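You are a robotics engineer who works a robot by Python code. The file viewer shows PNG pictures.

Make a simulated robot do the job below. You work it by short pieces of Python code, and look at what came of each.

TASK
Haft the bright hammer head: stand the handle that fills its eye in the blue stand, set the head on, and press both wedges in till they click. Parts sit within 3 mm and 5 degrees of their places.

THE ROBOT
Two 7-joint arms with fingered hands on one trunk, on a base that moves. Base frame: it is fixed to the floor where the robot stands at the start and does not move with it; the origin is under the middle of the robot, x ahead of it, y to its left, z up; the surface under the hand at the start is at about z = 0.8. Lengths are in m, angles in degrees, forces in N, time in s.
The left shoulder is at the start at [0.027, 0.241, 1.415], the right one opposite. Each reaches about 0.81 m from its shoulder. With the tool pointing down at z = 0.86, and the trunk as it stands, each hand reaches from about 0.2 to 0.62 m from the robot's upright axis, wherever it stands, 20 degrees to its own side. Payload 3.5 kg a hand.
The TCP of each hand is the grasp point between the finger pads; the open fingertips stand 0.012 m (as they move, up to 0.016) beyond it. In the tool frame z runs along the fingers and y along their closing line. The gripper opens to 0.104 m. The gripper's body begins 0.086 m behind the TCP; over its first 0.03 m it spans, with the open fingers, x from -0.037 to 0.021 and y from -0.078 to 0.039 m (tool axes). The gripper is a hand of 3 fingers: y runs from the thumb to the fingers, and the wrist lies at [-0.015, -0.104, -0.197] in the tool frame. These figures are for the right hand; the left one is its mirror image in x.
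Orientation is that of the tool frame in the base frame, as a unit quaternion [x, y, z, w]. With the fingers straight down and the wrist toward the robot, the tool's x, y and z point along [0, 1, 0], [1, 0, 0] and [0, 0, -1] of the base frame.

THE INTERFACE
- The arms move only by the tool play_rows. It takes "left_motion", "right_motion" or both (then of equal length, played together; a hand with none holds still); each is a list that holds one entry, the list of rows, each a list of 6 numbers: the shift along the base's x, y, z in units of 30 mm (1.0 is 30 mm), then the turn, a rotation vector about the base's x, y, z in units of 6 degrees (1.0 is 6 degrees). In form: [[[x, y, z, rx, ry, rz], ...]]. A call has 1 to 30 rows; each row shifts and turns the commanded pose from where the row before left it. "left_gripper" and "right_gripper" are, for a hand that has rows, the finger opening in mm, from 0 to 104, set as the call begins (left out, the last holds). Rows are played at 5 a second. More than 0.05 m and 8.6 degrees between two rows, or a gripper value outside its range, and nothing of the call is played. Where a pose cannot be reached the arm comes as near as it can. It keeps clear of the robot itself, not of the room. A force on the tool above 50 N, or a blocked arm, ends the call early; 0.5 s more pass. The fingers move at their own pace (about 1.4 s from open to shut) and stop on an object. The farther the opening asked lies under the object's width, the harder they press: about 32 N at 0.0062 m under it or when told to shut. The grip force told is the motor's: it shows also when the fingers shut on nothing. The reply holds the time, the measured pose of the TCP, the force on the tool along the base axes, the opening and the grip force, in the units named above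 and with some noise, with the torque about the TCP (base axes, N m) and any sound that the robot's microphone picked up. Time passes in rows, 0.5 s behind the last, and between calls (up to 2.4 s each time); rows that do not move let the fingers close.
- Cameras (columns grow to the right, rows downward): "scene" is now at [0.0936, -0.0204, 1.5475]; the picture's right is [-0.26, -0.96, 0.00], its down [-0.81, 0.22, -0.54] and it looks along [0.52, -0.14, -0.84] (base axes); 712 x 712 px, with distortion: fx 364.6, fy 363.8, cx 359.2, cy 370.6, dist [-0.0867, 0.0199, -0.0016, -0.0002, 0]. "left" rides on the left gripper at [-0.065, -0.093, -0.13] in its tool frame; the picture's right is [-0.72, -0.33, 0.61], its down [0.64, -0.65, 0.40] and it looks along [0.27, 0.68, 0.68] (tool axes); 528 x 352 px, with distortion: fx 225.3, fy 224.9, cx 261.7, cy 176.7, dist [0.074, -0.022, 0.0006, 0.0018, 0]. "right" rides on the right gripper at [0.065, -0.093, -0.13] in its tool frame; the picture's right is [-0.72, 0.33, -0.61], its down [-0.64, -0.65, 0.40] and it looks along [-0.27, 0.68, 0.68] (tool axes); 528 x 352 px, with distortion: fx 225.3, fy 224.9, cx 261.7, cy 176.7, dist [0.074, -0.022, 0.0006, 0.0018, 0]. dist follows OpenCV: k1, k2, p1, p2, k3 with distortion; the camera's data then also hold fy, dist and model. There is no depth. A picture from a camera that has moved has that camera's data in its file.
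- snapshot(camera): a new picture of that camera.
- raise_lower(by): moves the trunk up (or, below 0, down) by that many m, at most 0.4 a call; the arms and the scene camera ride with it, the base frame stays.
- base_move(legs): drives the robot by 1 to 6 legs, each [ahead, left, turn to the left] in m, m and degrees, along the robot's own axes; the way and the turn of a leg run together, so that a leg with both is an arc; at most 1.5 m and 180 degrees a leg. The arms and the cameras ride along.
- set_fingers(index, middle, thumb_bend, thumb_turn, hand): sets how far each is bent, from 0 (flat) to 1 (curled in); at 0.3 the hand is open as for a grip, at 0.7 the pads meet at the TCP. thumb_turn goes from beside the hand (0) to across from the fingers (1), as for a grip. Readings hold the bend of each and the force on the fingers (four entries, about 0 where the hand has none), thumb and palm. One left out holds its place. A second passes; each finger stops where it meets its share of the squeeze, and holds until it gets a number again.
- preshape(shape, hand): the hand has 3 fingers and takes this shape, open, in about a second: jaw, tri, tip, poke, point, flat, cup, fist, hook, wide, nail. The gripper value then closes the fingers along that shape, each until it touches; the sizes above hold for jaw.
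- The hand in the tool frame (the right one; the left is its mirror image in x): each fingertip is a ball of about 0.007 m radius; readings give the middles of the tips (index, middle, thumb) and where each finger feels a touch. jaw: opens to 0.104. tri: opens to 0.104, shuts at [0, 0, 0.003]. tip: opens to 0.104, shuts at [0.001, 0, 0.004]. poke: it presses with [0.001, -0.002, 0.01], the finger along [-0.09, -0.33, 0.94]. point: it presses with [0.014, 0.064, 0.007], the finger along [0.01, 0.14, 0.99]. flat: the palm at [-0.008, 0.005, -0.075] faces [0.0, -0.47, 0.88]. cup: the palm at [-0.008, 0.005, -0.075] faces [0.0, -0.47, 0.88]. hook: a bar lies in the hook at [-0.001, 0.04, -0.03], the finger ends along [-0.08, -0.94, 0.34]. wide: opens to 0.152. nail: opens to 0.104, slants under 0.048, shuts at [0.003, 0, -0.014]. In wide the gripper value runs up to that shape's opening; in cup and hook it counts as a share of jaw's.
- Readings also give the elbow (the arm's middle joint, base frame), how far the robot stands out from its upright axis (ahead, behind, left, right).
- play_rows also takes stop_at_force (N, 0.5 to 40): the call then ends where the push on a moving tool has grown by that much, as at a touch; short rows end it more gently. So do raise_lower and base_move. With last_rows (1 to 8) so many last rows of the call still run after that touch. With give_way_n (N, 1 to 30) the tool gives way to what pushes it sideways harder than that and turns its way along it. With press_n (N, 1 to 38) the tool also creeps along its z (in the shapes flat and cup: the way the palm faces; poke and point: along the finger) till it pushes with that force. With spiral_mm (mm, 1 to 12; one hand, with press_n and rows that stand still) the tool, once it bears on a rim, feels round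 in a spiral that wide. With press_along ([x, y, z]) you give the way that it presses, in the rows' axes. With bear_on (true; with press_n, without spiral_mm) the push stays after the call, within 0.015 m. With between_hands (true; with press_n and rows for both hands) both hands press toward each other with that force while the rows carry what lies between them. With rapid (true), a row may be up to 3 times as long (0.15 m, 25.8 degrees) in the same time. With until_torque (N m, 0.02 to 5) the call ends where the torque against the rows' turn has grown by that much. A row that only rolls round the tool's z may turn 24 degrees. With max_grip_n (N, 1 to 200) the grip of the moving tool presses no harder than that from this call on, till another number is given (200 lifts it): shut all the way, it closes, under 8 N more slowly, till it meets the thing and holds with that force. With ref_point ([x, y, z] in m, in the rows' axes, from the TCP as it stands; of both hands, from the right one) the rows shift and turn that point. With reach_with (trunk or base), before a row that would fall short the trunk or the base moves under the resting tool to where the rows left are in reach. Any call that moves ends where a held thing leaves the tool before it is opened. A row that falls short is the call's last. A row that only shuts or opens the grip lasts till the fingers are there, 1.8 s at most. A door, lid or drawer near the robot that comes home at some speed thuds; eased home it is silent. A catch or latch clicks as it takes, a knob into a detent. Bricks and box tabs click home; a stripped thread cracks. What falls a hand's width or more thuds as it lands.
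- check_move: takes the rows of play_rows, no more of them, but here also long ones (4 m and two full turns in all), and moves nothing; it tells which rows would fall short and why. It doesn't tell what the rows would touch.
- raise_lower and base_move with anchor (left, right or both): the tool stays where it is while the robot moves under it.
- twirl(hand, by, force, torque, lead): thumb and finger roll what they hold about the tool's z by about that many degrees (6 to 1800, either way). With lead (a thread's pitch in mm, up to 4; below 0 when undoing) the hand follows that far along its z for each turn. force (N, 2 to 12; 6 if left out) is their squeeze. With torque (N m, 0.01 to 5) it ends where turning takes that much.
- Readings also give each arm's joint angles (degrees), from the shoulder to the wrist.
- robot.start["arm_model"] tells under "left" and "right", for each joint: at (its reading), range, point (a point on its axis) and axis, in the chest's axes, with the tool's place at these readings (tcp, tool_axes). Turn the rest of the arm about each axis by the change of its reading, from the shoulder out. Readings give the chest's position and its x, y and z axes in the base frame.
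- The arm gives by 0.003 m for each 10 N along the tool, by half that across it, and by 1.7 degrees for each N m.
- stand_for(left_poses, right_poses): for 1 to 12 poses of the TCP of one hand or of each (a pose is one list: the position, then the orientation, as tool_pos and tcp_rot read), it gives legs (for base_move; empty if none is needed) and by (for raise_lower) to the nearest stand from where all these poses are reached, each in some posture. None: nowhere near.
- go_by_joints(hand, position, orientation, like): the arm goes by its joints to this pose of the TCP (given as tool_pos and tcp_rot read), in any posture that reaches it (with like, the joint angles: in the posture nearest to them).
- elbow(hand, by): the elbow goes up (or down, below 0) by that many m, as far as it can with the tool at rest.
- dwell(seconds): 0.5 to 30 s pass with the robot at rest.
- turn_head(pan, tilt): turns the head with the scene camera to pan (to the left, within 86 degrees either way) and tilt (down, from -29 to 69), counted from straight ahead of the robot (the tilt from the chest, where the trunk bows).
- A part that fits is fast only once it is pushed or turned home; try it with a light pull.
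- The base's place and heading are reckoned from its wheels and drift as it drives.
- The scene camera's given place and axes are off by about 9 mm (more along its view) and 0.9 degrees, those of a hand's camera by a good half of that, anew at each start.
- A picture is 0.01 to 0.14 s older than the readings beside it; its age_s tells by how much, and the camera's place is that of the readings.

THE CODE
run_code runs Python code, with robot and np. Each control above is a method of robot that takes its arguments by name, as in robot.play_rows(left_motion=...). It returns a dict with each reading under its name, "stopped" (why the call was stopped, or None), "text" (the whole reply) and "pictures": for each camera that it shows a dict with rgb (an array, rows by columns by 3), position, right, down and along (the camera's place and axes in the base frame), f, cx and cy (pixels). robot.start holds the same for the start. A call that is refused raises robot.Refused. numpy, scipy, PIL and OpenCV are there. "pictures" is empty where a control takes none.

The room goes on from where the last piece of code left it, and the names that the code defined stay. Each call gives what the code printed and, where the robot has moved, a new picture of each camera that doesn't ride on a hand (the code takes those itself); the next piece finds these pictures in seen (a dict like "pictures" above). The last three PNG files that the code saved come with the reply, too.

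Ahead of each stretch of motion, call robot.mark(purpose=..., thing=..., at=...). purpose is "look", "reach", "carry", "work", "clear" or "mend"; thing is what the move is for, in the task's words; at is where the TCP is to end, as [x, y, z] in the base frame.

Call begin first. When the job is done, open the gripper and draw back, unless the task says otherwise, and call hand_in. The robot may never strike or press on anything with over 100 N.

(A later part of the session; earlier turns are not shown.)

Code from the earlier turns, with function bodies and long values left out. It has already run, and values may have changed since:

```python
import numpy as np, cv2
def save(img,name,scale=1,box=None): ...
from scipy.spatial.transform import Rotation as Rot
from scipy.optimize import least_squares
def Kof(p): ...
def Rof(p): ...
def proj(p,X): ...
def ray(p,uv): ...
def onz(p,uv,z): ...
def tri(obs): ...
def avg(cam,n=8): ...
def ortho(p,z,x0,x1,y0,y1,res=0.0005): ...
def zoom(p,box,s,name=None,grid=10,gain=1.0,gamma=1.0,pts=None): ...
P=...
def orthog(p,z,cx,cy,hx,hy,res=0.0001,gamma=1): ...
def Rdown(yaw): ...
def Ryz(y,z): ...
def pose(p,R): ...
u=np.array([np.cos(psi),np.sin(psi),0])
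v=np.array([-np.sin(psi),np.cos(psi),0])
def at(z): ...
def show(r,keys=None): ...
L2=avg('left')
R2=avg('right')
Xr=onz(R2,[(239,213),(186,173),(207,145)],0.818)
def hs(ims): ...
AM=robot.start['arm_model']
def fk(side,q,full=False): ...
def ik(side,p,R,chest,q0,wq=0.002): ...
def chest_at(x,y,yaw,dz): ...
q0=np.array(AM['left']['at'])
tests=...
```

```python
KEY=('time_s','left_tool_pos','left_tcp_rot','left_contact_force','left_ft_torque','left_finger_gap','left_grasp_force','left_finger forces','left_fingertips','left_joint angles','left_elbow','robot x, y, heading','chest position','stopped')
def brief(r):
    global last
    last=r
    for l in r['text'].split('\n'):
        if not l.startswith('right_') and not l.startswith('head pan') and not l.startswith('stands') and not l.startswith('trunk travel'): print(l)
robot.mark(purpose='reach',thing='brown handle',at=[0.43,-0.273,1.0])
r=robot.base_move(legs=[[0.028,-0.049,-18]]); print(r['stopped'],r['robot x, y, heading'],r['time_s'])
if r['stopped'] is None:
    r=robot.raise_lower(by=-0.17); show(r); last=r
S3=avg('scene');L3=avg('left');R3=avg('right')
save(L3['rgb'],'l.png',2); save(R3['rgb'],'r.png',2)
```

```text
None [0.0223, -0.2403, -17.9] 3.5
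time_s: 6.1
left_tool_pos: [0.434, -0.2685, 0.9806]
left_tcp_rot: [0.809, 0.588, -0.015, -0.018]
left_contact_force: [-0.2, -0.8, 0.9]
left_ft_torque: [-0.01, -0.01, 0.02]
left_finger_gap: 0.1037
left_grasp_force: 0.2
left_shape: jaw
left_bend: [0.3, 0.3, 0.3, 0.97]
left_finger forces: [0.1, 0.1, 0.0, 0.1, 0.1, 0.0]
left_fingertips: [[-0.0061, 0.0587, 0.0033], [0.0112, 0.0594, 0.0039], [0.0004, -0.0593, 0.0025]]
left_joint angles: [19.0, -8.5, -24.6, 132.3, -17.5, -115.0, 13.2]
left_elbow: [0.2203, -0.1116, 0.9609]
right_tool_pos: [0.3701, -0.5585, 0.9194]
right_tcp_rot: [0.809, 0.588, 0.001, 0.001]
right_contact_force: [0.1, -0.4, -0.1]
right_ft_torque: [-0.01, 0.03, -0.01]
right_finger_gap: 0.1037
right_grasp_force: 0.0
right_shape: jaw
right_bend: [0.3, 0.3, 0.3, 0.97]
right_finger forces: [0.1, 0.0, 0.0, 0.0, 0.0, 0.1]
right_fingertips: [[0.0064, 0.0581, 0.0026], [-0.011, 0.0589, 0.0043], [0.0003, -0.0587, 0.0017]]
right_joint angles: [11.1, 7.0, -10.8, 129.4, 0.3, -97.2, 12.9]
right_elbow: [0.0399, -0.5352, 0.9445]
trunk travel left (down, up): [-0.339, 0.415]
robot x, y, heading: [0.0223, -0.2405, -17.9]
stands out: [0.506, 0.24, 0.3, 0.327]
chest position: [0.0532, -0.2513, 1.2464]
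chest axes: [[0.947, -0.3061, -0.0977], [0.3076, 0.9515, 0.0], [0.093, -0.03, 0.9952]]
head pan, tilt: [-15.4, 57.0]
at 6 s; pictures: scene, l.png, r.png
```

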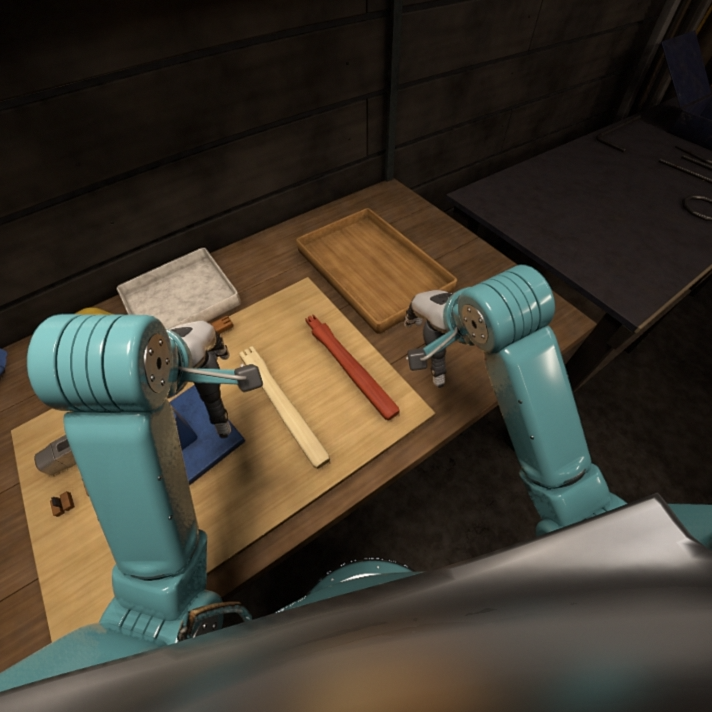

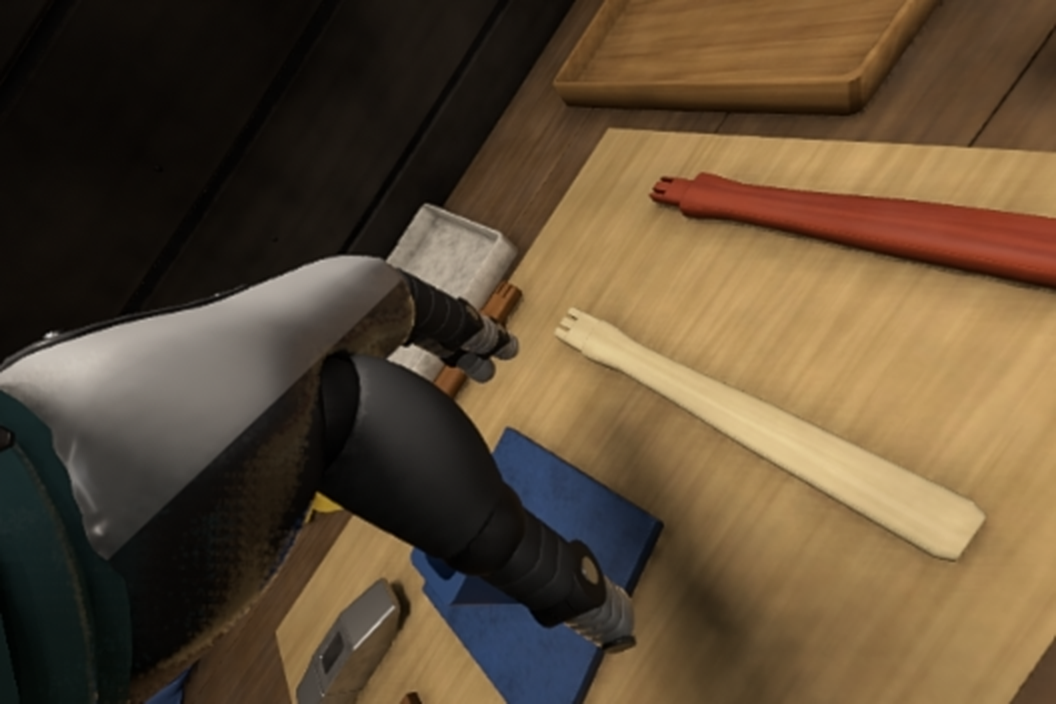

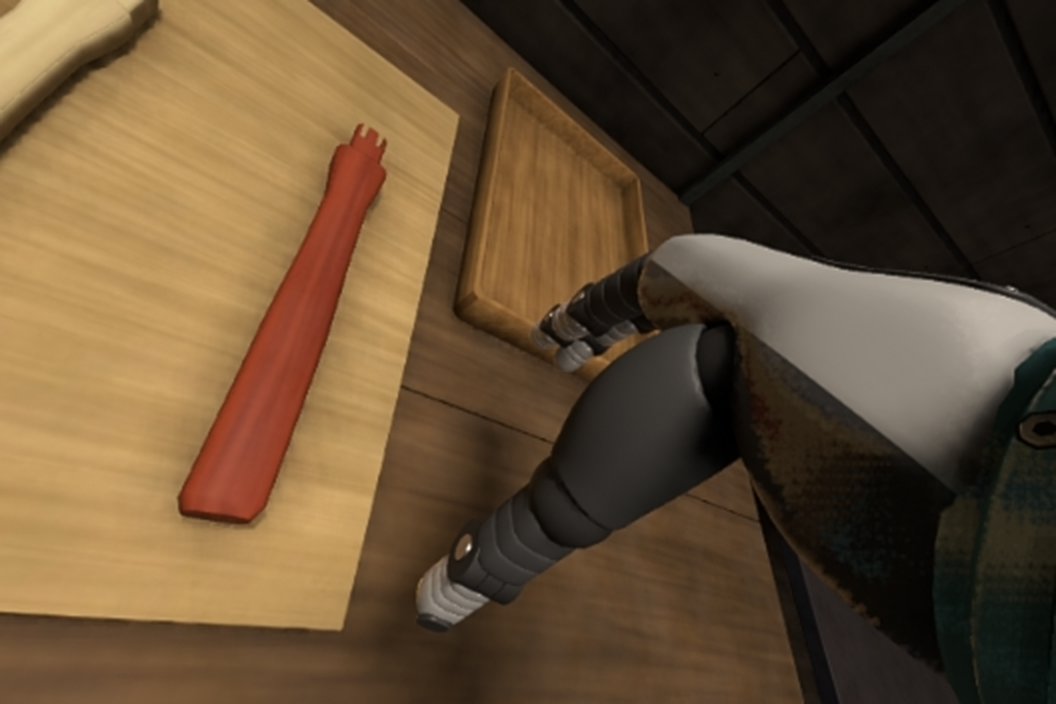

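```python
from scipy.ndimage import map_coordinates, gaussian_filter1d
VIEWS={}
def addview(n,p,cam,stand): VIEWS[n]=dict(p=p,cam=cam,stand=stand)
for i,st in ((1,'A'),(2,'B'),(3,'C')):
    addview('S%d'%i,globals()['S%d'%i],'scene',st); addview('L%d'%i,globals()['L%d'%i],'left',st); addview('R%d'%i,globals()['R%d'%i],'right',st)
PAR={}; SIG={}; PRI={}
def addpar(n,val,sig=None):
    PAR[n]=np.array(val,float); PRI[n]=np.array(val,float); SIG[n]=None if sig is None else np.broadcast_to(np.array(sig,float),PAR[n].shape).copy()
d2r=np.pi/180
addpar('m_scene',np.zeros(6),[.006,.006,.01,.7*d2r,.7*d2r,.7*d2r])
for c in ('left','right'): addpar('m_'+c,np.zeros(6),[.003,.003,.005,.35*d2r,.35*d2r,.35*d2r])
addpar('stA',np.zeros(3),[.01,.01,1*d2r]); addpar('stB',np.zeros(3),[.01,.01,1*d2r])
def cam(n,par=None):
    par=PAR if par is None else par
    V=VIEWS[n]; p=V['p']
    if 'R0' not in V: V['R0']=Rof(p)
    m=par['m_'+V['cam']]
    if 'v_'+n in par: m=m+par['v_'+n]
    R=Rot.from_rotvec(m[3:]).as_matrix()@V['R0']; pos=p['position']+V['R0'].T@m[:3]
    if 'st'+V['stand'] in par:
        s=par['st'+V['stand']]; c_,s_=np.cos(s[2]),np.sin(s[2]); Rz=np.array([[c_,-s_,0],[s_,c_,0],[0,0,1]]); o=np.array([0,-0.2,0])
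        pos=Rz@(pos-o)+o+[s[0],s[1],0]; R=R@Rz.T
    q=dict(p); q.update(position=pos,right=R[0],down=R[1],along=R[2],Rc=R); return q
_Rof=Rof
def Rof(p):
    return p['Rc'] if 'Rc' in p else _Rof(p)
for n in VIEWS: addpar('v_'+n,np.zeros(6),[.0004]*3+[.06*d2r]*3)
def solve(resfun,names,loss='soft_l1',fs=1.0,verbose=True):
    x0=np.concatenate([PAR[n] for n in names])
    sc=np.concatenate([SIG[n] if SIG[n] is not None else np.full(len(PAR[n]),0.005) for n in names])
    def un(x):
        par=dict(PAR); i=0
        for n in names: par[n]=x[i:i+len(PAR[n])]; i+=len(PAR[n])
        return par
    def f(x):
        par=un(x); r=resfun(par)
        r=np.sign(r)*np.sqrt(2*fs*fs*(np.sqrt(1+(r/fs)**2)-1))
        return np.concatenate([r]+[(par[n]-PRI[n])/SIG[n] for n in names if SIG[n] is not None])
    s=least_squares(f,x0,x_scale=sc,max_nfev=25)
    par=un(s.x)
    for n in names: PAR[n]=par[n].copy()
    C=np.linalg.pinv((s.jac*sc).T@(s.jac*sc)); sd=np.sqrt(np.diag(C))*sc; out={}; i=0
    for n in names: out[n]=sd[i:i+len(PAR[n])]; i+=len(PAR[n])
    return out
PTS={k:{'L1':a,'R1':b,'S1':c} for k,(a,b,c) in P.items()}
PTS['boardFL']={'L1':(305.3,175.3),'R1':(107.3,65.6),'S1':(255.8,348.8),'L2':(254.3,216.5)}
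PTS['boardFR']={'L2':(455,36.3),'R2':(271.3,191.7),'S2':(424.5,309),'L3':(304,63.7),'R3':(229.5,57.5),'S3':(310,278)}
PTS['boardNR']={'S2':(492.5,441),'R3':(171.5,314.7),'S3':(434,412.5)}
PTS['boardNL']={'S1':(294,512),'S2':(191,538)}
PTS['plateFL'].update({'L2':(328,211.3),'R2':(34.5,84.3),'S2':(259.5,393)})
PTS['plateFR'].update({'L2':(376,161.7),'R2':(135,140.5),'L3':(253,213),'S2':(318.5,368.5)})
PTS['plateNR']={'L2':(451.5,204),'R1':(190.5,282.5),'R2':(76,212.5),'L3':(331.5,260.5),'S1':(427.7,397),'S2':(344,419),'S3':(245,439.5)}
PTS['hole'].update({'L2':(368,192.7),'R2':(54,111.3)})
PTS['eye'].update({'L2':(291.7,222.5),'L3':(165.3,327)})
for k,o in PTS.items(): addpar('p_'+k,tri([(VIEWS[n]['p'],uv) for n,uv in o.items()])[0])
def res_pts(par,w=1/0.7):
    C={n:cam(n,par) for n in VIEWS}
    return np.concatenate([(proj(C[n],par['p_'+k])[0]-uv)*w for k,o in PTS.items() for n,uv in o.items()])
sd=solve(res_pts,['m_scene','m_left','m_right','stA','stB']+['p_'+k for k in PTS])
for k in PAR:
    if k in sd: print(k,PAR[k],sd[k])
print(np.std(res_pts(PAR,1)))
```

```text
m_scene [-0.0011  0.0002  0.0042  0.0007  0.0227 -0.0025] [0.0039 0.0039 0.0045 0.0053 0.0051 0.005 ]
m_left [ 0.0003 -0.0006  0.0005 -0.0041 -0.0068  0.0044] [0.0024 0.0024 0.0033 0.0045 0.0041 0.004 ]
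m_right [-0.0004 -0.0001 -0.0022  0.0004  0.0022 -0.001 ] [0.0024 0.0024 0.0034 0.0049 0.0047 0.0042]
stA [-0.0036  0.0022 -0.0058] [0.0021 0.0045 0.0054]
stB [-0.002  -0.0041  0.0016] [0.0017 0.0028 0.0037]
p_plateFL [ 0.5522 -0.0828  0.8261] [0.0046 0.0034 0.0057]
p_plateFR [ 0.5792 -0.2273  0.828 ] [0.0045 0.0028 0.0052]
p_plateNL [ 0.4066 -0.1094  0.8264] [0.0037 0.0033 0.0061]
p_hole [ 0.4931 -0.1688  0.9076] [0.0039 0.0029 0.0047]
p_eye [ 0.5717 -0.0013  0.8497] [0.0044 0.0039 0.0049]
p_peenF [ 0.5912 -0.0565  0.8328] [0.0055 0.0037 0.0069]
p_peenN [ 0.5585 -0.0582  0.8328] [0.0051 0.0036 0.0068]
p_h1FL [0.507  0.0532 0.8226] [0.0047 0.0044 0.0063]
p_h1FR [0.5093 0.0265 0.8201] [0.0047 0.0041 0.0063]
p_h2FL [ 0.5099 -0.0011  0.8213] [0.0047 0.0039 0.0065]
p_h2FR [ 0.5115 -0.0287  0.8212] [0.0046 0.0037 0.0064]
p_boardFL [0.6899 0.1068 0.8093] [0.007  0.0053 0.0076]
p_boardFR [ 0.7232 -0.527   0.8097] [0.006  0.0037 0.0051]
p_boardNR [ 0.309  -0.5506  0.8071] [0.0031 0.0043 0.0084]
p_boardNL [0.2659 0.0766 0.8375] [0.0045 0.0052 0.0101]
p_plateNR [ 0.4363 -0.2553  0.8216] [0.0036 0.0026 0.0055]
0.8400972453827299
at 6 s; pictures: none, as the robot has not moved
```

```python
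C={n:cam(n) for n in VIEWS}
for k,o in PTS.items():
    print(k,{n:np.round(proj(C[n],PAR['p_'+k])[0]-uv,1).tolist() for n,uv in o.items()})
def tile(items,s=10,h=12):
    ims=[]
    for n,uv,lab in items:
        im=zoom(VIEWS[n]['p'],(round(uv[0])-h,round(uv[1])-h,round(uv[0])+h,round(uv[1])+h),s,grid=5,pts=[uv],gamma=0.8)
        cv2.putText(im,lab,(30,im.shape[0]-8),0,0.5,(255,255,255),1); ims.append(im)
    while len(ims)%5: ims.append(np.zeros_like(ims[0]))
    return np.vstack([np.hstack(ims[i:i+5]) for i in range(0,len(ims),5)])
save(tile([(n,uv,k+' '+n) for k,o in PTS.items() if k.startswith('board') for n,uv in o.items()]),'a.png')
save(tile([(n,uv,k+' '+n) for k,o in PTS.items() if k.startswith('plate') for n,uv in o.items()]),'l.png')
```

```text
plateFL {'L1': [-0.4, 0.3], 'R1': [0.2, 0.3], 'S1': [0.4, 0.2], 'L2': [0.6, 0.4], 'R2': [0.0, -0.3], 'S2': [-0.3, -1.2]}
plateFR {'L1': [-0.3, -0.2], 'R1': [0.3, -0.2], 'S1': [0.3, 0.5], 'L2': [0.4, 0.2], 'R2': [-0.2, -0.1], 'L3': [0.3, 0.2], 'S2': [-0.1, -0.6]}
plateNL {'L1': [0.1, -0.2], 'R1': [0.1, -0.1], 'S1': [-0.4, 0.4]}
hole {'L1': [-0.4, -0.6], 'R1': [0.2, 0.2], 'S1': [-0.2, 0.3], 'L2': [0.2, 1.0], 'R2': [0.0, -0.1]}
eye {'L1': [-0.1, -0.1], 'R1': [0.2, -0.3], 'S1': [0.2, -0.1], 'L2': [0.3, 0.4], 'L3': [0.2, 0.2]}
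peenF {'L1': [-0.0, 0.0], 'R1': [0.2, -0.3], 'S1': [0.2, 0.4]}
peenN {'L1': [-0.3, -0.5], 'R1': [-0.2, 0.2], 'S1': [0.1, 0.2]}
h1FL {'L1': [-0.4, -0.4], 'R1': [-0.2, 0.2], 'S1': [0.2, 0.2]}
h1FR {'L1': [0.0, -0.3], 'R1': [-0.0, 0.1], 'S1': [-0.2, 0.1]}
h2FL {'L1': [-0.4, -0.3], 'R1': [-0.3, 0.4], 'S1': [0.1, -0.2]}
h2FR {'L1': [-0.0, 0.1], 'R1': [-0.0, -0.0], 'S1': [0.1, -0.1]}
boardFL {'L1': [-0.7, -0.8], 'R1': [-0.3, 0.0], 'S1': [0.2, 0.7], 'L2': [0.1, -0.3]}
boardFR {'L2': [0.7, 0.2], 'R2': [0.2, 0.3], 'S2': [-7.4, -4.5], 'L3': [0.6, 0.1], 'R3': [-0.2, 0.2], 'S3': [-1.3, -0.4]}
boardNR {'S2': [-0.7, -0.5], 'R3': [-0.1, -0.0], 'S3': [1.2, 0.1]}
boardNL {'S1': [0.1, 0.3], 'S2': [-0.1, -0.3]}
plateNR {'L2': [0.7, 0.5], 'R1': [-0.5, 0.2], 'R2': [0.4, -0.5], 'L3': [-0.8, -0.0], 'S1': [0.0, 0.8], 'S2': [0.2, 0.3], 'S3': [0.0, -0.6]}
at 6 s; pictures: a.png, l.png
```

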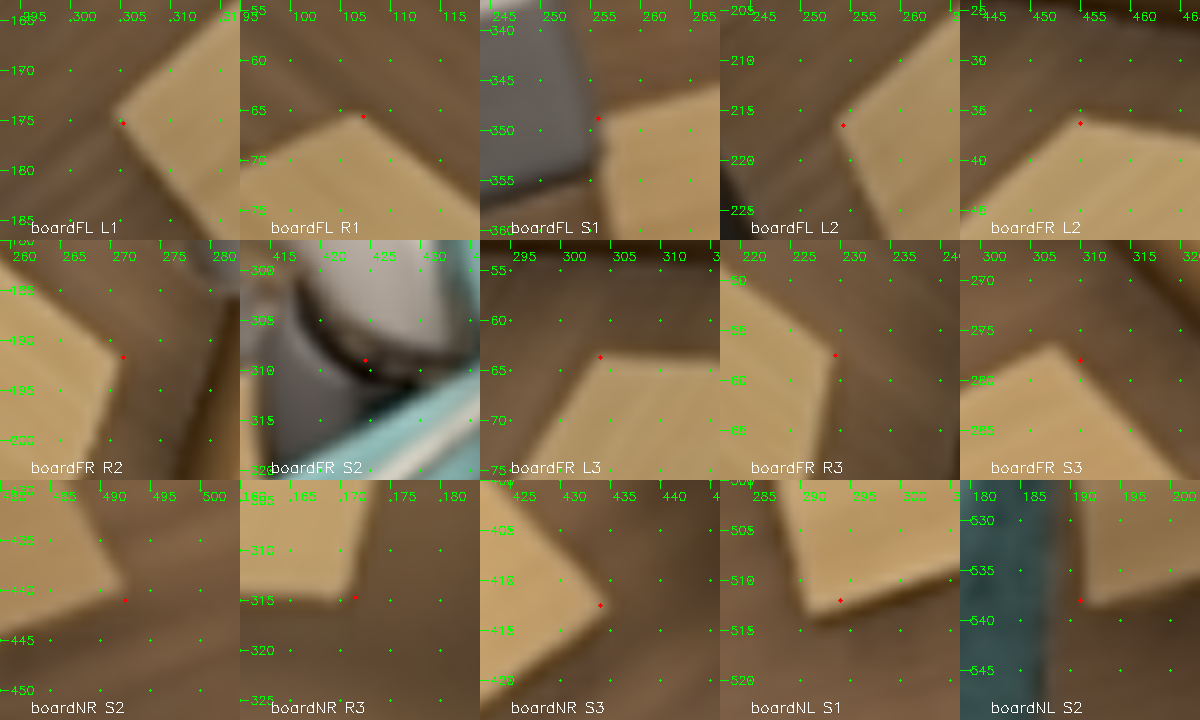

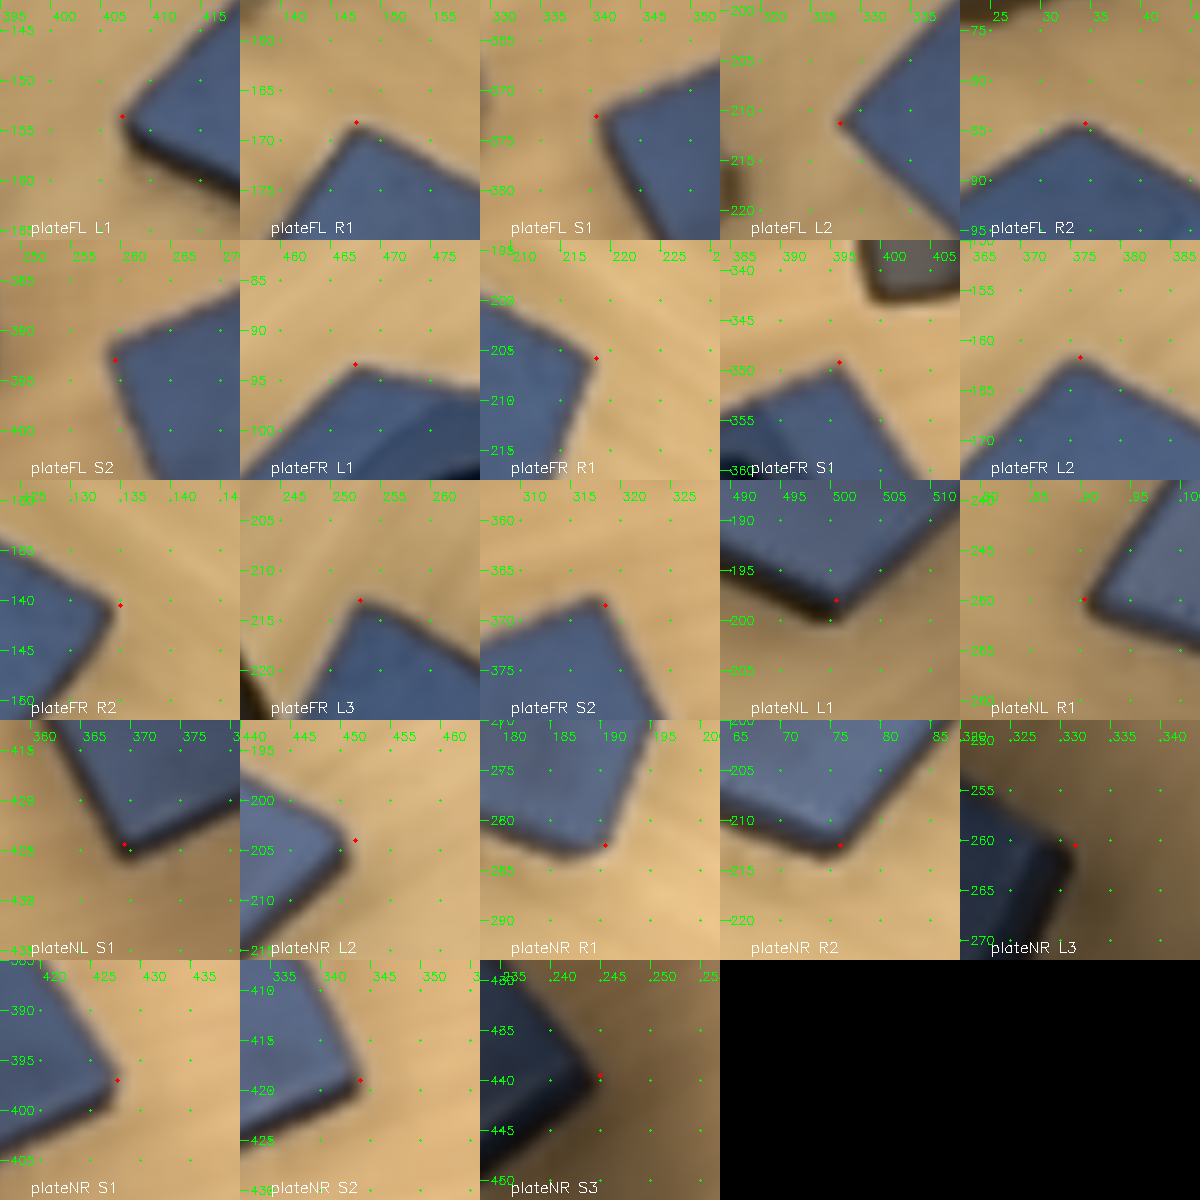

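```python
del PTS['boardFR']['S2']
PTS['boardFR']['S3']=(307.5,276.3); PTS['boardNL']={'S1':(290.8,513.7),'S2':(191.8,538.7)}
PTS['boardFL'].update({'L1':(303.9,174.3),'L2':(253.3,216.3),'R1':(106.8,65.3)})
PTS['boardNR'].update({'R3':(170,315.2),'S3':(435,412.3)})
PTS['plateFL']['S2']=(258.4,391.8); PTS['plateFR']['S2']=(318,367.3)
sd=solve(res_pts,['m_scene','m_left','m_right','stA','stB']+['p_'+k for k in PTS])
for k in sd: print(k,PAR[k])
def rrect(hx,hy,r,n=4):
    out=[]
    for cx_,cy_,a0 in ((hx-r,hy-r,0),(-hx+r,hy-r,90),(-hx+r,-hy+r,180),(hx-r,-hy+r,270)):
        for a in np.radians(np.linspace(a0,a0+90,n)): out.append((cx_+r*np.cos(a),cy_+r*np.sin(a)))
    return np.array(out)
def place(xy,cx_,cy_,yaw,z):
    c,s=np.cos(yaw),np.sin(yaw); xy=np.asarray(xy,float)
    return np.c_[cx_+c*xy[:,0]-s*xy[:,1],cy_+s*xy[:,0]+c*xy[:,1],np.full(len(xy),z)]
sq=np.array([(1,1),(-1,1),(-1,-1),(1,-1)],float)
iswood=lambda c:(c[0]>95)&(c[0]>c[2]*1.3)&(c[1]>0.72*c[0])&(c[1]<0.9*c[0])
istable=lambda c:(c[0]<135)&(c[0]>45)&(c[0]>c[2]*1.35)&(c[1]<0.8*c[0])&(c[1]>0.6*c[0])
isblue=lambda c:c[2]>c[0]*1.25
SH={}
SH['board']=dict(V=lambda q:place(sq*q['board'][3:5],*q['board'][:3],q['zb'][0]),kind='loop',ins=iswood,out=istable,step=8,w=1.0)
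SH['plate']=dict(V=lambda q:np.vstack([place(sq*q['plate'][0],*q['stand'],z) for z in (q['zb'][0],q['zb'][0]+q['plate'][1])]),kind='hull',ins=lambda c:c[2]>c[0]*1.05,out=iswood,step=4,w=1.0)
SH['hole']=dict(V=lambda q:place(rrect(*q['hole'][:3]),*q['stand'],q['hole'][3]),kind='loop',ins=lambda c:c[2]<60,out=isblue,step=2,w=1.0,rng=2.5,margin=0)
SH['eye']=dict(V=lambda q:place(rrect(q['eye'][0],q['eye'][1],0.003),*q['head'],q['eye'][2]),kind='loop',ins=lambda c:c[0]<60,out=lambda c:c[0]<125,step=1.5,w=1.0,rng=2.0,margin=0)
Bc=np.array([PAR['p_board'+k] for k in ('FL','NL','NR','FR')])
addpar('zb',[Bc[:,2].mean()]); addpar('board',[*Bc[:,:2].mean(0),np.arctan2(*(Bc[0]-Bc[1])[1::-1]),np.linalg.norm(Bc[0]-Bc[1])/2,np.linalg.norm(Bc[0]-Bc[3])/2])
addpar('stand',[*PAR['p_hole'][:2],np.radians(11)]); addpar('plate',[0.075,0.007]); addpar('hole',[0.0165,0.012,0.007,PAR['p_hole'][2]])
addpar('head',[*PAR['p_eye'][:2],np.radians(92)]); addpar('eye',[0.0138,0.008,PAR['p_eye'][2]])
print({k:PAR[k] for k in ('zb','board','stand')})
```

```text
m_scene [-0.0024 -0.      0.0051  0.002   0.0203 -0.0057]
m_left [-0.0003 -0.0006  0.0007 -0.0032 -0.0082  0.0064]
m_right [ 0.      0.0008 -0.0027 -0.0011  0.0012 -0.0011]
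stA [-0.0034  0.0027 -0.0035]
stB [-0.002  -0.0048  0.0041]
p_plateFL [ 0.553  -0.0815  0.8248]
p_plateFR [ 0.5807 -0.2267  0.8263]
p_plateNL [ 0.4069 -0.1087  0.8248]
p_hole [ 0.4938 -0.168   0.906 ]
p_eye [0.5722 0.0002 0.8481]
p_peenF [ 0.5921 -0.0551  0.8311]
p_peenN [ 0.5593 -0.0569  0.8309]
p_h1FL [0.5068 0.0546 0.8219]
p_h1FR [0.5094 0.0279 0.8191]
p_h2FL [0.5102 0.0002 0.82  ]
p_h2FR [ 0.5119 -0.0274  0.8197]
p_boardFL [0.6889 0.1086 0.8113]
p_boardFR [ 0.7286 -0.5281  0.8073]
p_boardNR [ 0.3079 -0.5498  0.8082]
p_boardNL [0.2726 0.0893 0.8032]
p_plateNR [ 0.437  -0.2552  0.8197]
{'zb': array([0.8075]), 'board': array([ 0.4995, -0.22  ,  0.0463,  0.2084,  0.319 ]), 'stand': array([ 0.4938, -0.168 ,  0.192 ])}
at 6 s; pictures: none, as the robot has not moved
```

```python
from scipy.spatial import ConvexHull
def samp(img,uv):
    return np.stack([map_coordinates(img[...,c],[uv[...,1],uv[...,0]],order=3,mode='nearest',prefilter=False) for c in range(3)],-1)
from scipy.ndimage import spline_filter
def simg(n):
    V=VIEWS[n]
    if 'sp' not in V: V['sp']=np.stack([spline_filter(np.asarray(V['p']['rgb'],float)[...,c],3) for c in range(3)],-1)
    return V['sp']
def shape_edges(c,S,V):
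    uv=proj(c,V)
    if S['kind']=='hull': idx=list(ConvexHull(uv).vertices)
    elif S['kind']=='loop': idx=list(range(len(V)))
    else: return uv,S['edges'],1
    a=uv[idx]; area=np.sum(a[:,0]*np.roll(a[:,1],-1)-a[:,1]*np.roll(a[:,0],-1))
    return uv,list(zip(idx,idx[1:]+idx[:1])),np.sign(area)
def inview(c,X):
    cc=(np.atleast_2d(X)-c['position'])@Rof(c).T
    return (cc[:,2]>0.02)&(np.hypot(cc[:,0],cc[:,1])<1.45*cc[:,2])
def assoc(n,sn,rng=None,mincon=15):
    S=SH[sn]; c=cam(n); V=S['V'](PAR); img=simg(n); Hh,Ww=img.shape[:2]
    if S['kind']=='hull' and not inview(c,V).all(): return None
    rng=rng or S.get('rng',3.0)
    if S['kind']=='loop':
        ed=[(i,(i+1)%len(V)) for i in range(len(V))]
        nrm=np.cross(V-V.mean(0),np.roll(V,-1,0)-V.mean(0)).sum(0); sg=-np.sign(nrm@(c['position']-V.mean(0)))
    else: _,ed,sg=shape_edges(c,S,V)
    out=[]; s=np.arange(-rng-1,rng+1.01,0.2)
    for i,j in ed:
        ts=np.linspace(0,1,200); X=V[i]+ts[:,None]*(V[j]-V[i]); ok=inview(c,X)
        if ok.sum()<2: continue
        ts=ts[ok]; uv=proj(c,X[ok]); L=np.r_[0,np.cumsum(np.linalg.norm(np.diff(uv,axis=0),axis=1))]
        mg=S.get('margin',3)
        if L[-1]<=2*mg+0.3: continue
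        k=max(1,int((L[-1]-2*mg)/S['step'])); ls=mg+(np.arange(k)+.5)*(L[-1]-2*mg)/k
        for l in ls:
            t=np.interp(l,L,ts); Xp=V[i]+t*(V[j]-V[i]); a,b=proj(c,[Xp,Xp+1e-3*(V[j]-V[i])]); tg=(b-a)/np.linalg.norm(b-a); nr=sg*np.array([tg[1],-tg[0]])
            if not(rng+2<a[0]<Ww-rng-3 and rng+2<a[1]<Hh-rng-3): continue
            wd=min(S['step'],4)/2
            pr=samp(img,a+s[:,None,None]*nr+np.linspace(-wd,wd,3)[None,:,None]*tg).mean(1)
            ci,co=pr[:3].mean(0),pr[-3:].mean(0)
            if not(S['ins'](ci) and S['out'](co)): continue
            d=co-ci
            if np.linalg.norm(d)<mincon: continue
            g=gaussian_filter1d(pr@d/np.linalg.norm(d),2,order=1,mode='nearest'); m=np.argmax(g[5:-5])+5
            if m<=5 or m>=len(s)-6: continue
            off=s[m]+0.2*0.5*(g[m-1]-g[m+1])/(g[m-1]-2*g[m]+g[m+1])
            out.append((i,j,t,*(a+off*nr),*nr,min(1,np.sqrt((L[-1]-2*mg)/k/S['step']))))
    return np.array(out) if out else None
OBS={}
def res_edges(par,keys=None,split=False):
    keys=list(OBS) if keys is None else keys
    C={}; VV={}; out={}
    for (n,sn) in keys:
        o=OBS[(n,sn)]
        if n not in C: C[n]=cam(n,par)
        if sn not in VV: VV[sn]=SH[sn]['V'](par)
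        V=VV[sn]; X=V[o[:,0].astype(int)]*(1-o[:,2:3])+V[o[:,1].astype(int)]*o[:,2:3]
        r=((proj(C[n],X)-o[:,3:5])*o[:,5:7]).sum(1)
        out[(n,sn)]=r if split else r*o[:,7]*SH[sn]['w']/0.5/np.sqrt(1+len(r)/30)
    return out if split else np.concatenate(list(out.values()))
def doassoc(views,shapes,rng=None):
    for n in views:
        for sn in shapes:
            OBS.pop((n,sn),None)
            if (n,sn) in SKIP: continue
            o=assoc(n,sn,rng)
            if o is not None and len(o)>=4: OBS[(n,sn)]=o
SKIP={('S3','hole'),('S3','eye'),('L3','hole'),('S2','eye'),('S1','eye'),('R2','eye')}
def report(keys=None):
    for k,r in res_edges(PAR,keys,split=True).items(): print(k,len(r),'mean %.2f mad %.2f'%(np.median(r),1.48*np.median(abs(r-np.median(r)))),end=' | ')
    print()
names=['m_scene','m_left','m_right','stA','stB','zb','board','stand','plate','hole','head','eye']+['v_'+n for n in VIEWS]
for it in range(3):
    doassoc(VIEWS,SH,rng=[4,None,None][it]); sd=solve(res_edges,names)
report()
for k in names: print(k,PAR[k],sd[k])
```

```text
('S1', 'board') 56 mean -0.03 mad 0.10 | ('S1', 'plate') 52 mean 0.14 mad 0.07 | ('S1', 'hole') 17 mean 0.10 mad 0.09 | ('L1', 'board') 43 mean -0.16 mad 0.06 | ('L1', 'plate') 64 mean 0.11 mad 0.16 | ('L1', 'hole') 31 mean 0.02 mad 0.14 | ('L1', 'eye') 27 mean 0.08 mad 0.15 | ('R1', 'board') 37 mean 0.07 mad 0.11 | ('R1', 'plate') 84 mean -0.04 mad 0.11 | ('R1', 'hole') 24 mean -0.03 mad 0.13 | ('R1', 'eye') 37 mean -0.05 mad 0.13 | ('S2', 'board') 74 mean -0.04 mad 0.08 | ('S2', 'plate') 54 mean -0.06 mad 0.30 | ('S2', 'hole') 17 mean 0.01 mad 0.15 | ('L2', 'board') 42 mean 0.05 mad 0.11 | ('L2', 'plate') 73 mean -0.06 mad 0.16 | ('L2', 'hole') 23 mean 0.02 mad 0.07 | ('L2', 'eye') 26 mean 0.11 mad 0.14 | ('R2', 'board')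 30 mean 0.01 mad 0.04 | ('R2', 'plate') 74 mean -0.01 mad 0.14 | ('R2', 'hole') 35 mean -0.05 mad 0.12 | ('S3', 'board') 92 mean 0.01 mad 0.12 | ('S3', 'plate') 15 mean 0.26 mad 0.03 | ('L3', 'board') 52 mean 0.01 mad 0.05 | ('L3', 'plate') 35 mean -0.04 mad 0.05 | ('L3', 'eye') 32 mean -0.03 mad 0.10 | ('R3', 'board') 62 mean -0.00 mad 0.08 | 
m_scene [-0.003  -0.0004  0.0045  0.0027  0.0205 -0.0056] [0.0025 0.0024 0.0032 0.0021 0.0027 0.0035]
m_left [-0.0006 -0.0025 -0.0003  0.0008 -0.007   0.0037] [0.0021 0.0021 0.0031 0.0028 0.0022 0.0029]
m_right [-0.0014  0.0013 -0.0036 -0.0042 -0.0017 -0.0019] [0.0021 0.0021 0.0031 0.0029 0.0022 0.0029]
stA [ 0.0006  0.0026 -0.0024] [0.0016 0.0016 0.0015]
stB [ 0.0008 -0.0008 -0.0031] [0.001  0.0013 0.0015]
zb [0.8105] [0.0031]
board [ 0.5006 -0.2184  0.0512  0.2094  0.3191] [0.0028 0.0023 0.0041 0.0007 0.001 ]
stand [ 0.4985 -0.1667  0.1887] [0.0028 0.0023 0.0045]
plate [0.0746 0.0145] [0.0003 0.0008]
hole [0.0157 0.0115 0.0082 0.9056] [0.0002 0.0001 0.0006 0.0029]
head [0.5759 0.0016 1.632 ] [0.0032 0.0026 0.0295]
eye [0.0133 0.0077 0.8479] [0.0002 0.0002 0.0031]
v_S1 [-0.      0.     -0.      0.0001  0.0001 -0.0003] [0.0004 0.0004 0.0004 0.0008 0.0008 0.001 ]
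v_L1 [ 0.     -0.0001  0.0003 -0.0001  0.0005  0.0002] [0.0004 0.0004 0.0004 0.0009 0.0009 0.0009]
v_R1 [ 0.      0.0002 -0.0001  0.0002  0.0001  0.0005] [0.0004 0.0004 0.0004 0.0009 0.0009 0.0009]
v_S2 [-0.      0.      0.      0.0002  0.     -0.0001] [0.0004 0.0004 0.0004 0.0008 0.0008 0.001 ]
v_L2 [ 0.      0.0002 -0.0005  0.0007 -0.0009 -0.0002] [0.0004 0.0004 0.0004 0.0009 0.0009 0.0009]
v_R2 [ 0.0001 -0.0003  0.0003 -0.0005 -0.0005 -0.0006] [0.0004 0.0004 0.0004 0.0009 0.0009 0.0009]
v_S3 [ 0.0001 -0.0001 -0.     -0.0003  0.      0.0003] [0.0004 0.0004 0.0004 0.0008 0.0008 0.001 ]
v_L3 [-0.0001 -0.0002  0.0002 -0.0005  0.0003  0.0001] [0.0004 0.0004 0.0004 0.0009 0.0009 0.0009]
v_R3 [-0.0002  0.0001 -0.0002  0.0001  0.0004  0.    ] [0.0004 0.0004 0.0004 0.001  0.001  0.001 ]
at 6 s; pictures: none, as the robot has not moved
```

```python
C={n:cam(n) for n in VIEWS}
save(hs([orthog(C[n],0.822,0.46,-0.335,0.16,0.035,0.00025) for n in ('R2','L3','S3')]+[orthog(C[n],0.822,0.465,-0.475,0.16,0.035,0.00025) for n in ('R3',)]),'a.png')
save(np.vstack([orthog(C[n],0.822,0.715,-0.2,0.05,0.18,0.0003) for n in ('R1','L2','R2')]),'l.png')
zoom(C['R2'],(140,40,270,160),8,'r.png')
```

```text
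at 6 s; pictures: a.png, l.png, r.png
```

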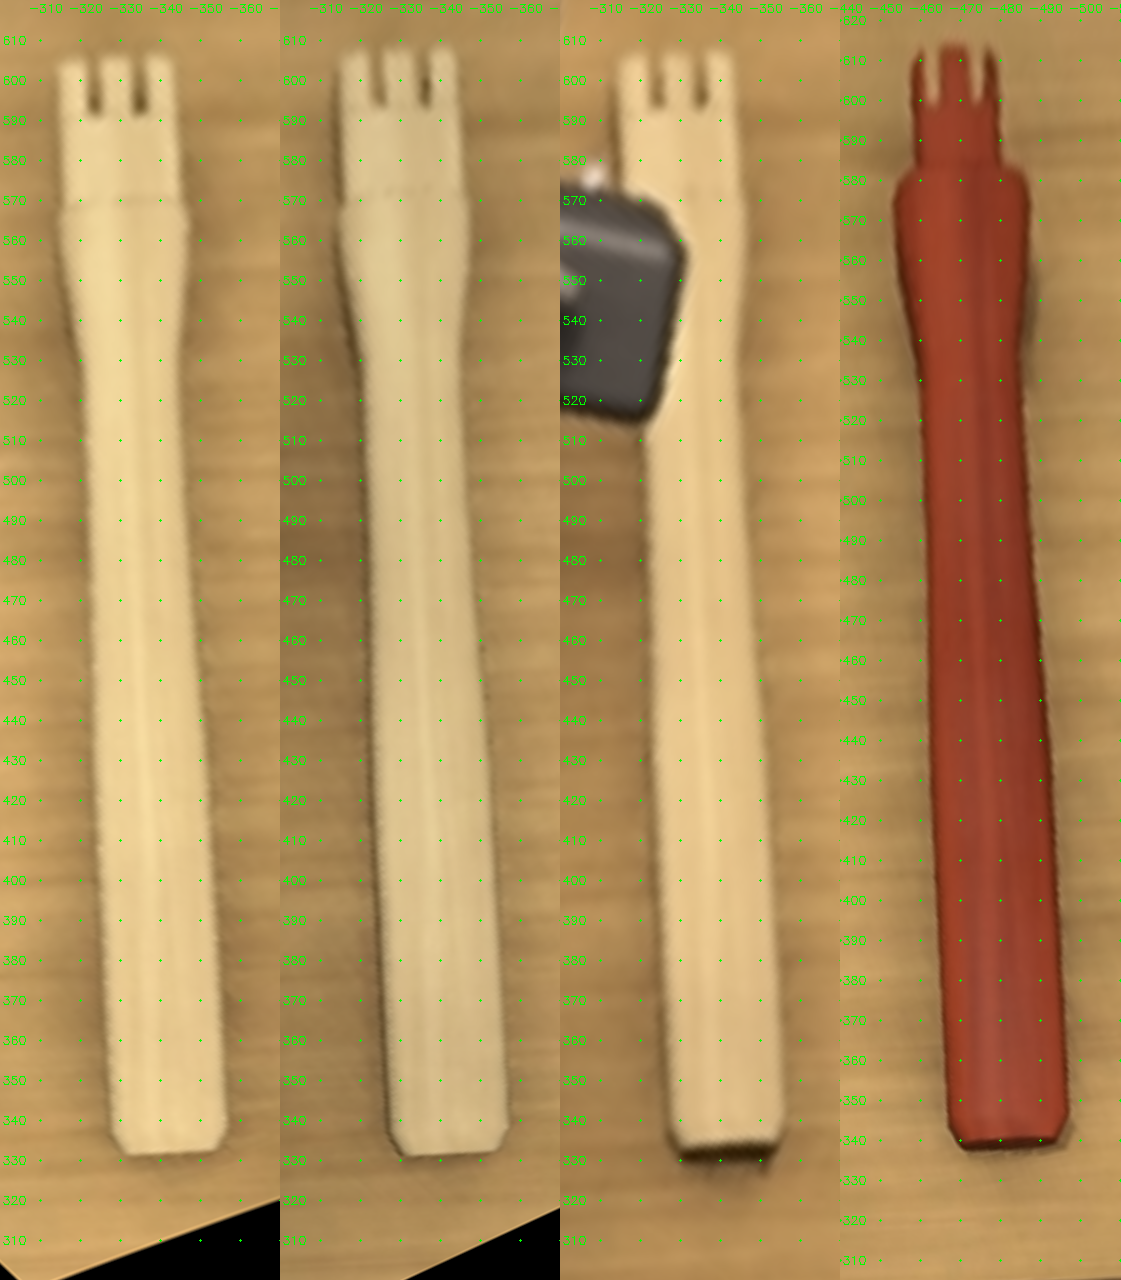

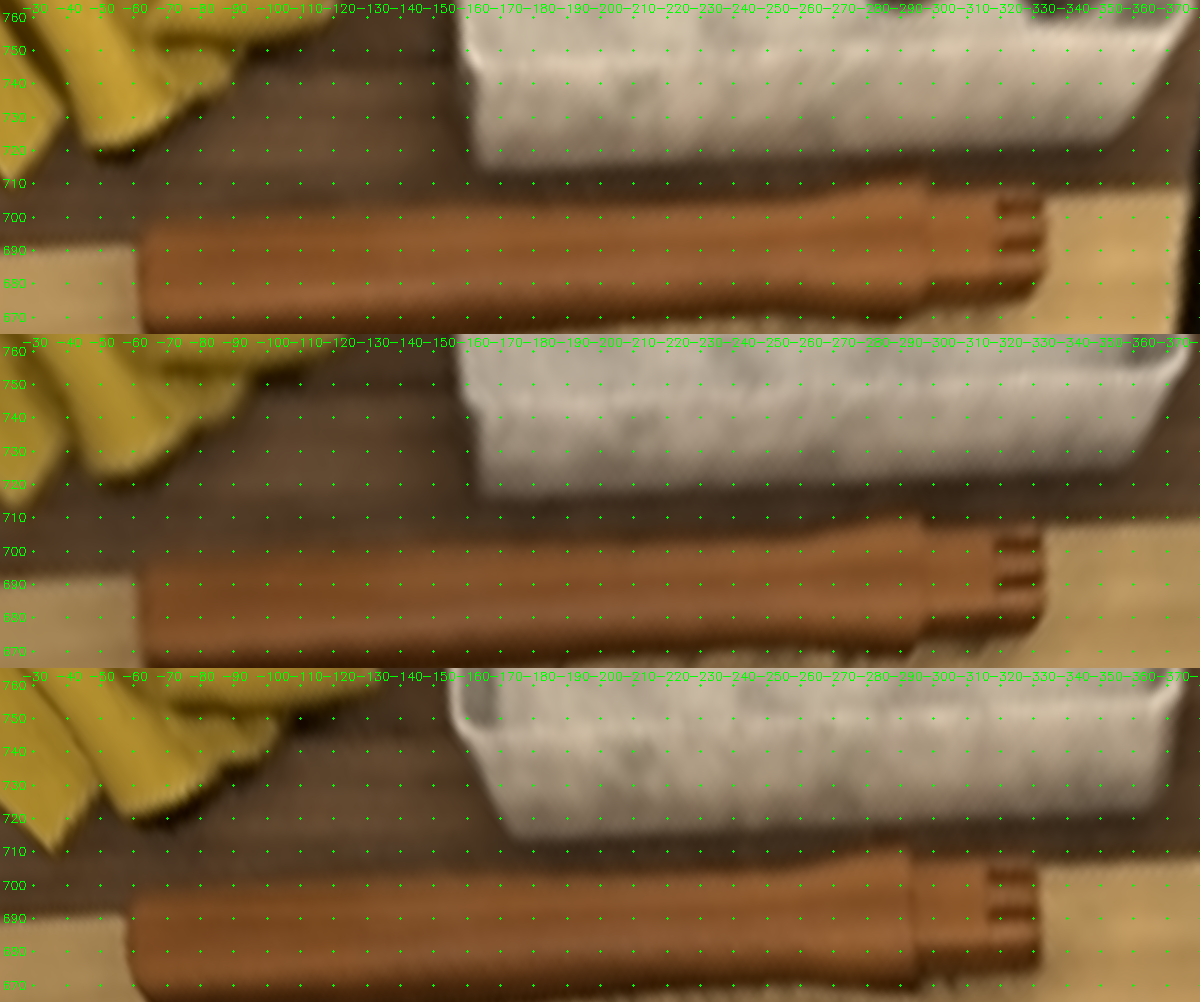

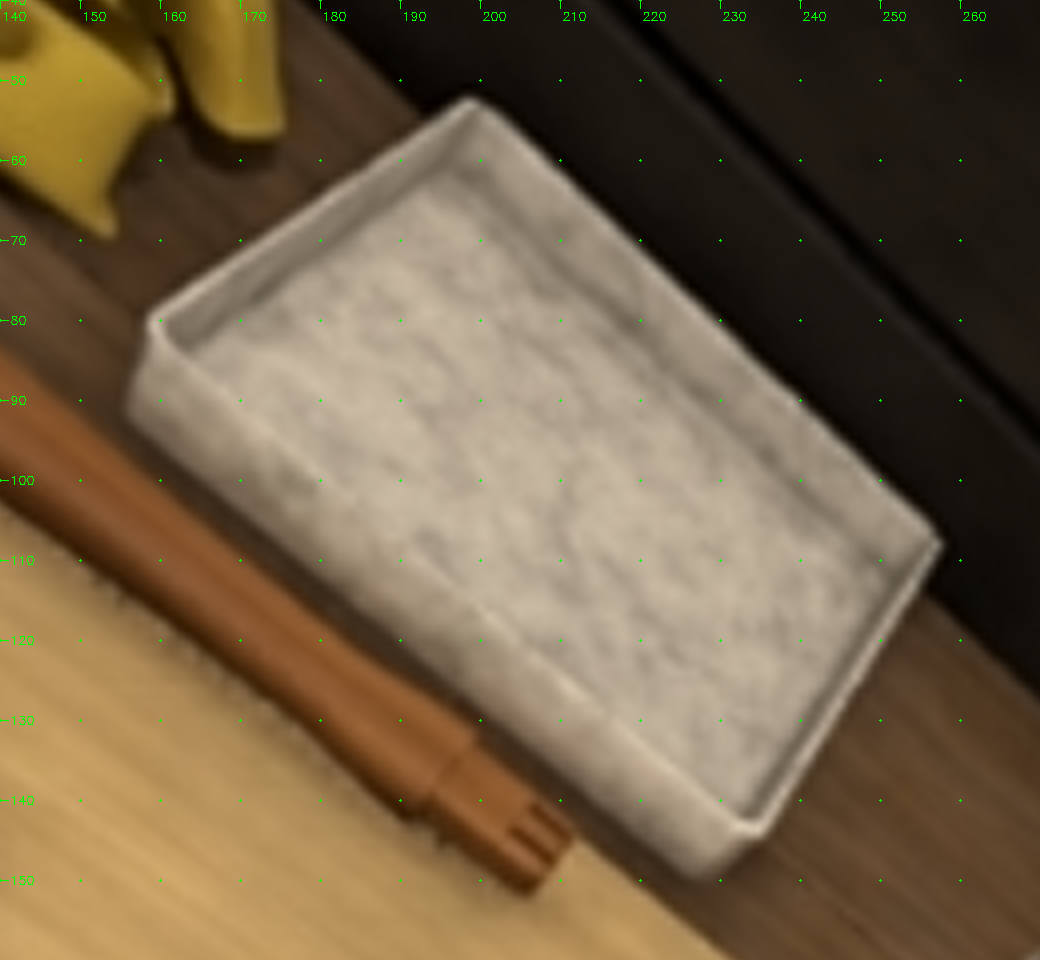

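```python
HS=np.array([0,6,50,100,150,195,208,228,238])/1000.
addpar('ha',np.array([11.5,14.75,14.75,14.3,13.2,12.5,13.2,16,15.8])/1000,0.001)
addpar('hb',np.array([7,10.5,10.5,10.3,9.7,9.2,9.5,10.8,10.5])/1000,0.0015)
addpar('hn',[3.0],[0.7]); addpar('hL',[0.275,0.239],0.002)
NA=32; TH=np.arange(NA)*2*np.pi/NA
def sect(a,b,n): return np.c_[a*np.sign(np.cos(TH))*abs(np.cos(TH))**(2/n),b*np.sign(np.sin(TH))*abs(np.sin(TH))**(2/n)]
def handle_local(q,ten):  # axes: wide, thin, along
    out=[np.c_[sect(a,b,q['hn'][0]),np.full(NA,s)] for s,a,b in zip(HS,q['ha'],q['hb'])]
    for s in (q['hL'][1],q['hL'][0]): out.append(np.c_[sect(ten[0],ten[1],6.0),np.full(NA,s)])
    return np.vstack(out)
def lying(q,nm):
    x,y,yaw,z=q['hp_'+nm]; al=np.array([np.cos(yaw),np.sin(yaw),0]); M=np.c_[np.cross([0,0,1.],al),[0,0,1.],al]
    return handle_local(q,q['ten_'+nm])@M.T+[x,y,z]
def handle_edges(c,V):
    uv=proj(c,V); ns=len(V)//NA; ed=[]
    for k in range(ns-1):
        if k==ns-3: continue
        idx=np.arange(k*NA,(k+2)*NA)
        if not inview(c,V[idx]).all(): continue
        h=idx[ConvexHull(uv[idx]).vertices]
        for i,j in zip(h,np.roll(h,-1)):
            a,b=i//NA,j//NA
            if a!=b or a==0 or a==ns-1: ed.append((i,j))
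    return ed
_se=shape_edges
def shape_edges(c,S,V):
    if S['kind']=='handle': return None,handle_edges(c,V),1
    return _se(c,S,V)
isbrown=lambda c:(c[0]>c[1]*1.38)&(c[0]>c[2]*2.2)&(c[0]<c[1]*2.6)&(c[0]>35)
isred=lambda c:(c[0]>c[1]*1.9)&(c[0]>35)
ispale=lambda c:(c[1]>0.82*c[0])&(c[0]>150)&(c[2]>0.6*c[0])
addpar('hp_brown',[0.680,-0.060,np.radians(-87.3),0.8215]); addpar('ten_brown',[0.0125,0.007],0.003)
addpar('hp_pale',[0.332,-0.342,np.radians(2.8),0.8215]); addpar('ten_pale',[0.0148,0.008],0.003)
addpar('hp_red',[0.339,-0.482,np.radians(2.9),0.8215]); addpar('ten_red',[0.010,0.006],0.003)
SH['brown']=dict(V=lambda q:lying(q,'brown'),kind='handle',ins=isbrown,out=lambda c:iswood(c)|(istable(c)&~isbrown(c)),step=4,w=1,margin=0.0,rng=2.5)
SH['red']=dict(V=lambda q:lying(q,'red'),kind='handle',ins=isred,out=iswood,step=4,w=1,margin=0.0,rng=2.5)
SH['pale']=dict(V=lambda q:lying(q,'pale'),kind='handle',ins=ispale,out=iswood,step=4,w=1,margin=0.0,rng=2.5)
for n in VIEWS:
    if n not in ('R2','L3','S3'): SKIP.add((n,'pale'))
hn=['ha','hb','hn','hL']+[a+b for a in ('hp_','ten_') for b in ('brown','red','pale')]
for it in range(3):
    doassoc(VIEWS,['brown','red','pale'])
    ks=[k for k in OBS if k[1] in ('brown','red','pale')]
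    sd=solve(lambda q:res_edges(q,ks),hn)
report(ks)
for k in hn: print(k,PAR[k],sd[k])
def overlay(n,shapes,box,s,name=None,gamma=0.8):
    c=cam(n); im=zoom(c,box,s,grid=0,gamma=gamma); o0=np.array(box[:2])
    for sn in shapes:
        S=SH[sn]; V=S['V'](PAR)
        ed=[(i,(i+1)%len(V)) for i in range(len(V))] if S['kind']=='loop' else shape_edges(c,S,V)[1]
        for i,j in ed:
            X=V[i]+np.linspace(0,1,12)[:,None]*(V[j]-V[i]); X=X[inview(c,X)]
            if len(X)>1: cv2.polylines(im,[((proj(c,X)-o0)*s*16).astype(np.int32)],False,(0,255,255),1,cv2.LINE_AA,4)
        if (n,sn) in OBS:
            for p_ in OBS[(n,sn)][:,3:5]: cv2.circle(im,tuple(((p_-o0)*s).astype(int)),2,(255,0,0),-1)
    if name: save(im,name)
    return im
overlay('R2',['brown'],(80,40,220,160),8,'r.png'); overlay('L2',['brown'],(285,90,400,195),9,'l.png');
```

```text
('S1', 'brown') 42 mean 0.06 mad 0.17 | ('L1', 'brown') 91 mean 0.12 mad 0.14 | ('R1', 'brown') 72 mean 0.10 mad 0.16 | ('R1', 'red') 32 mean -0.02 mad 0.13 | ('S2', 'brown') 46 mean 0.04 mad 0.17 | ('S2', 'red') 47 mean 0.05 mad 0.17 | ('L2', 'brown') 73 mean 0.14 mad 0.17 | ('L2', 'red') 27 mean -0.00 mad 0.47 | ('R2', 'brown') 86 mean 0.06 mad 0.15 | ('R2', 'red') 55 mean 0.05 mad 0.24 | ('R2', 'pale') 109 mean 0.15 mad 0.40 | ('S3', 'brown') 17 mean -0.03 mad 0.10 | ('S3', 'red') 80 mean 0.04 mad 0.18 | ('S3', 'pale') 39 mean 0.43 mad 0.18 | ('L3', 'brown') 25 mean -0.26 mad 0.47 | ('L3', 'red') 99 mean -0.14 mad 0.23 | ('L3', 'pale') 128 mean 0.21 mad 0.37 | ('R3', 'red') 106 mean -0.43 mad 0.21 | 
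ha [0.0115 0.0148 0.0147 0.0145 0.0126 0.0121 0.0136 0.0164 0.0156] [0.0005 0.0002 0.0002 0.0002 0.0003 0.0004 0.0005 0.0005 0.0007]
hb [0.0065 0.0099 0.0117 0.0111 0.0103 0.0094 0.0103 0.0114 0.0103] [0.0012 0.001  0.0008 0.0008 0.0007 0.0009 0.0011 0.0011 0.0013]
hn [3.9234] [0.3776]
hL [0.2702 0.239 ] [0.0006 0.002 ]
hp_brown [ 0.6788 -0.0613 -1.5192  0.8198] [0.0008 0.0005 0.002  0.0009]
hp_red [ 0.3388 -0.4821  0.0515  0.8215] [0.0003 0.0001 0.0011 0.0003]
hp_pale [ 0.3319 -0.3433  0.0516  0.8132] [0.0002 0.0002 0.0014 0.0017]
ten_brown [0.0123 0.0091] [0.0008 0.001 ]
ten_red [0.011  0.0038] [0.0005 0.001 ]
ten_pale [0.0143 0.0132] [0.0004 0.002 ]
at 6 s; pictures: r.png, l.png
```

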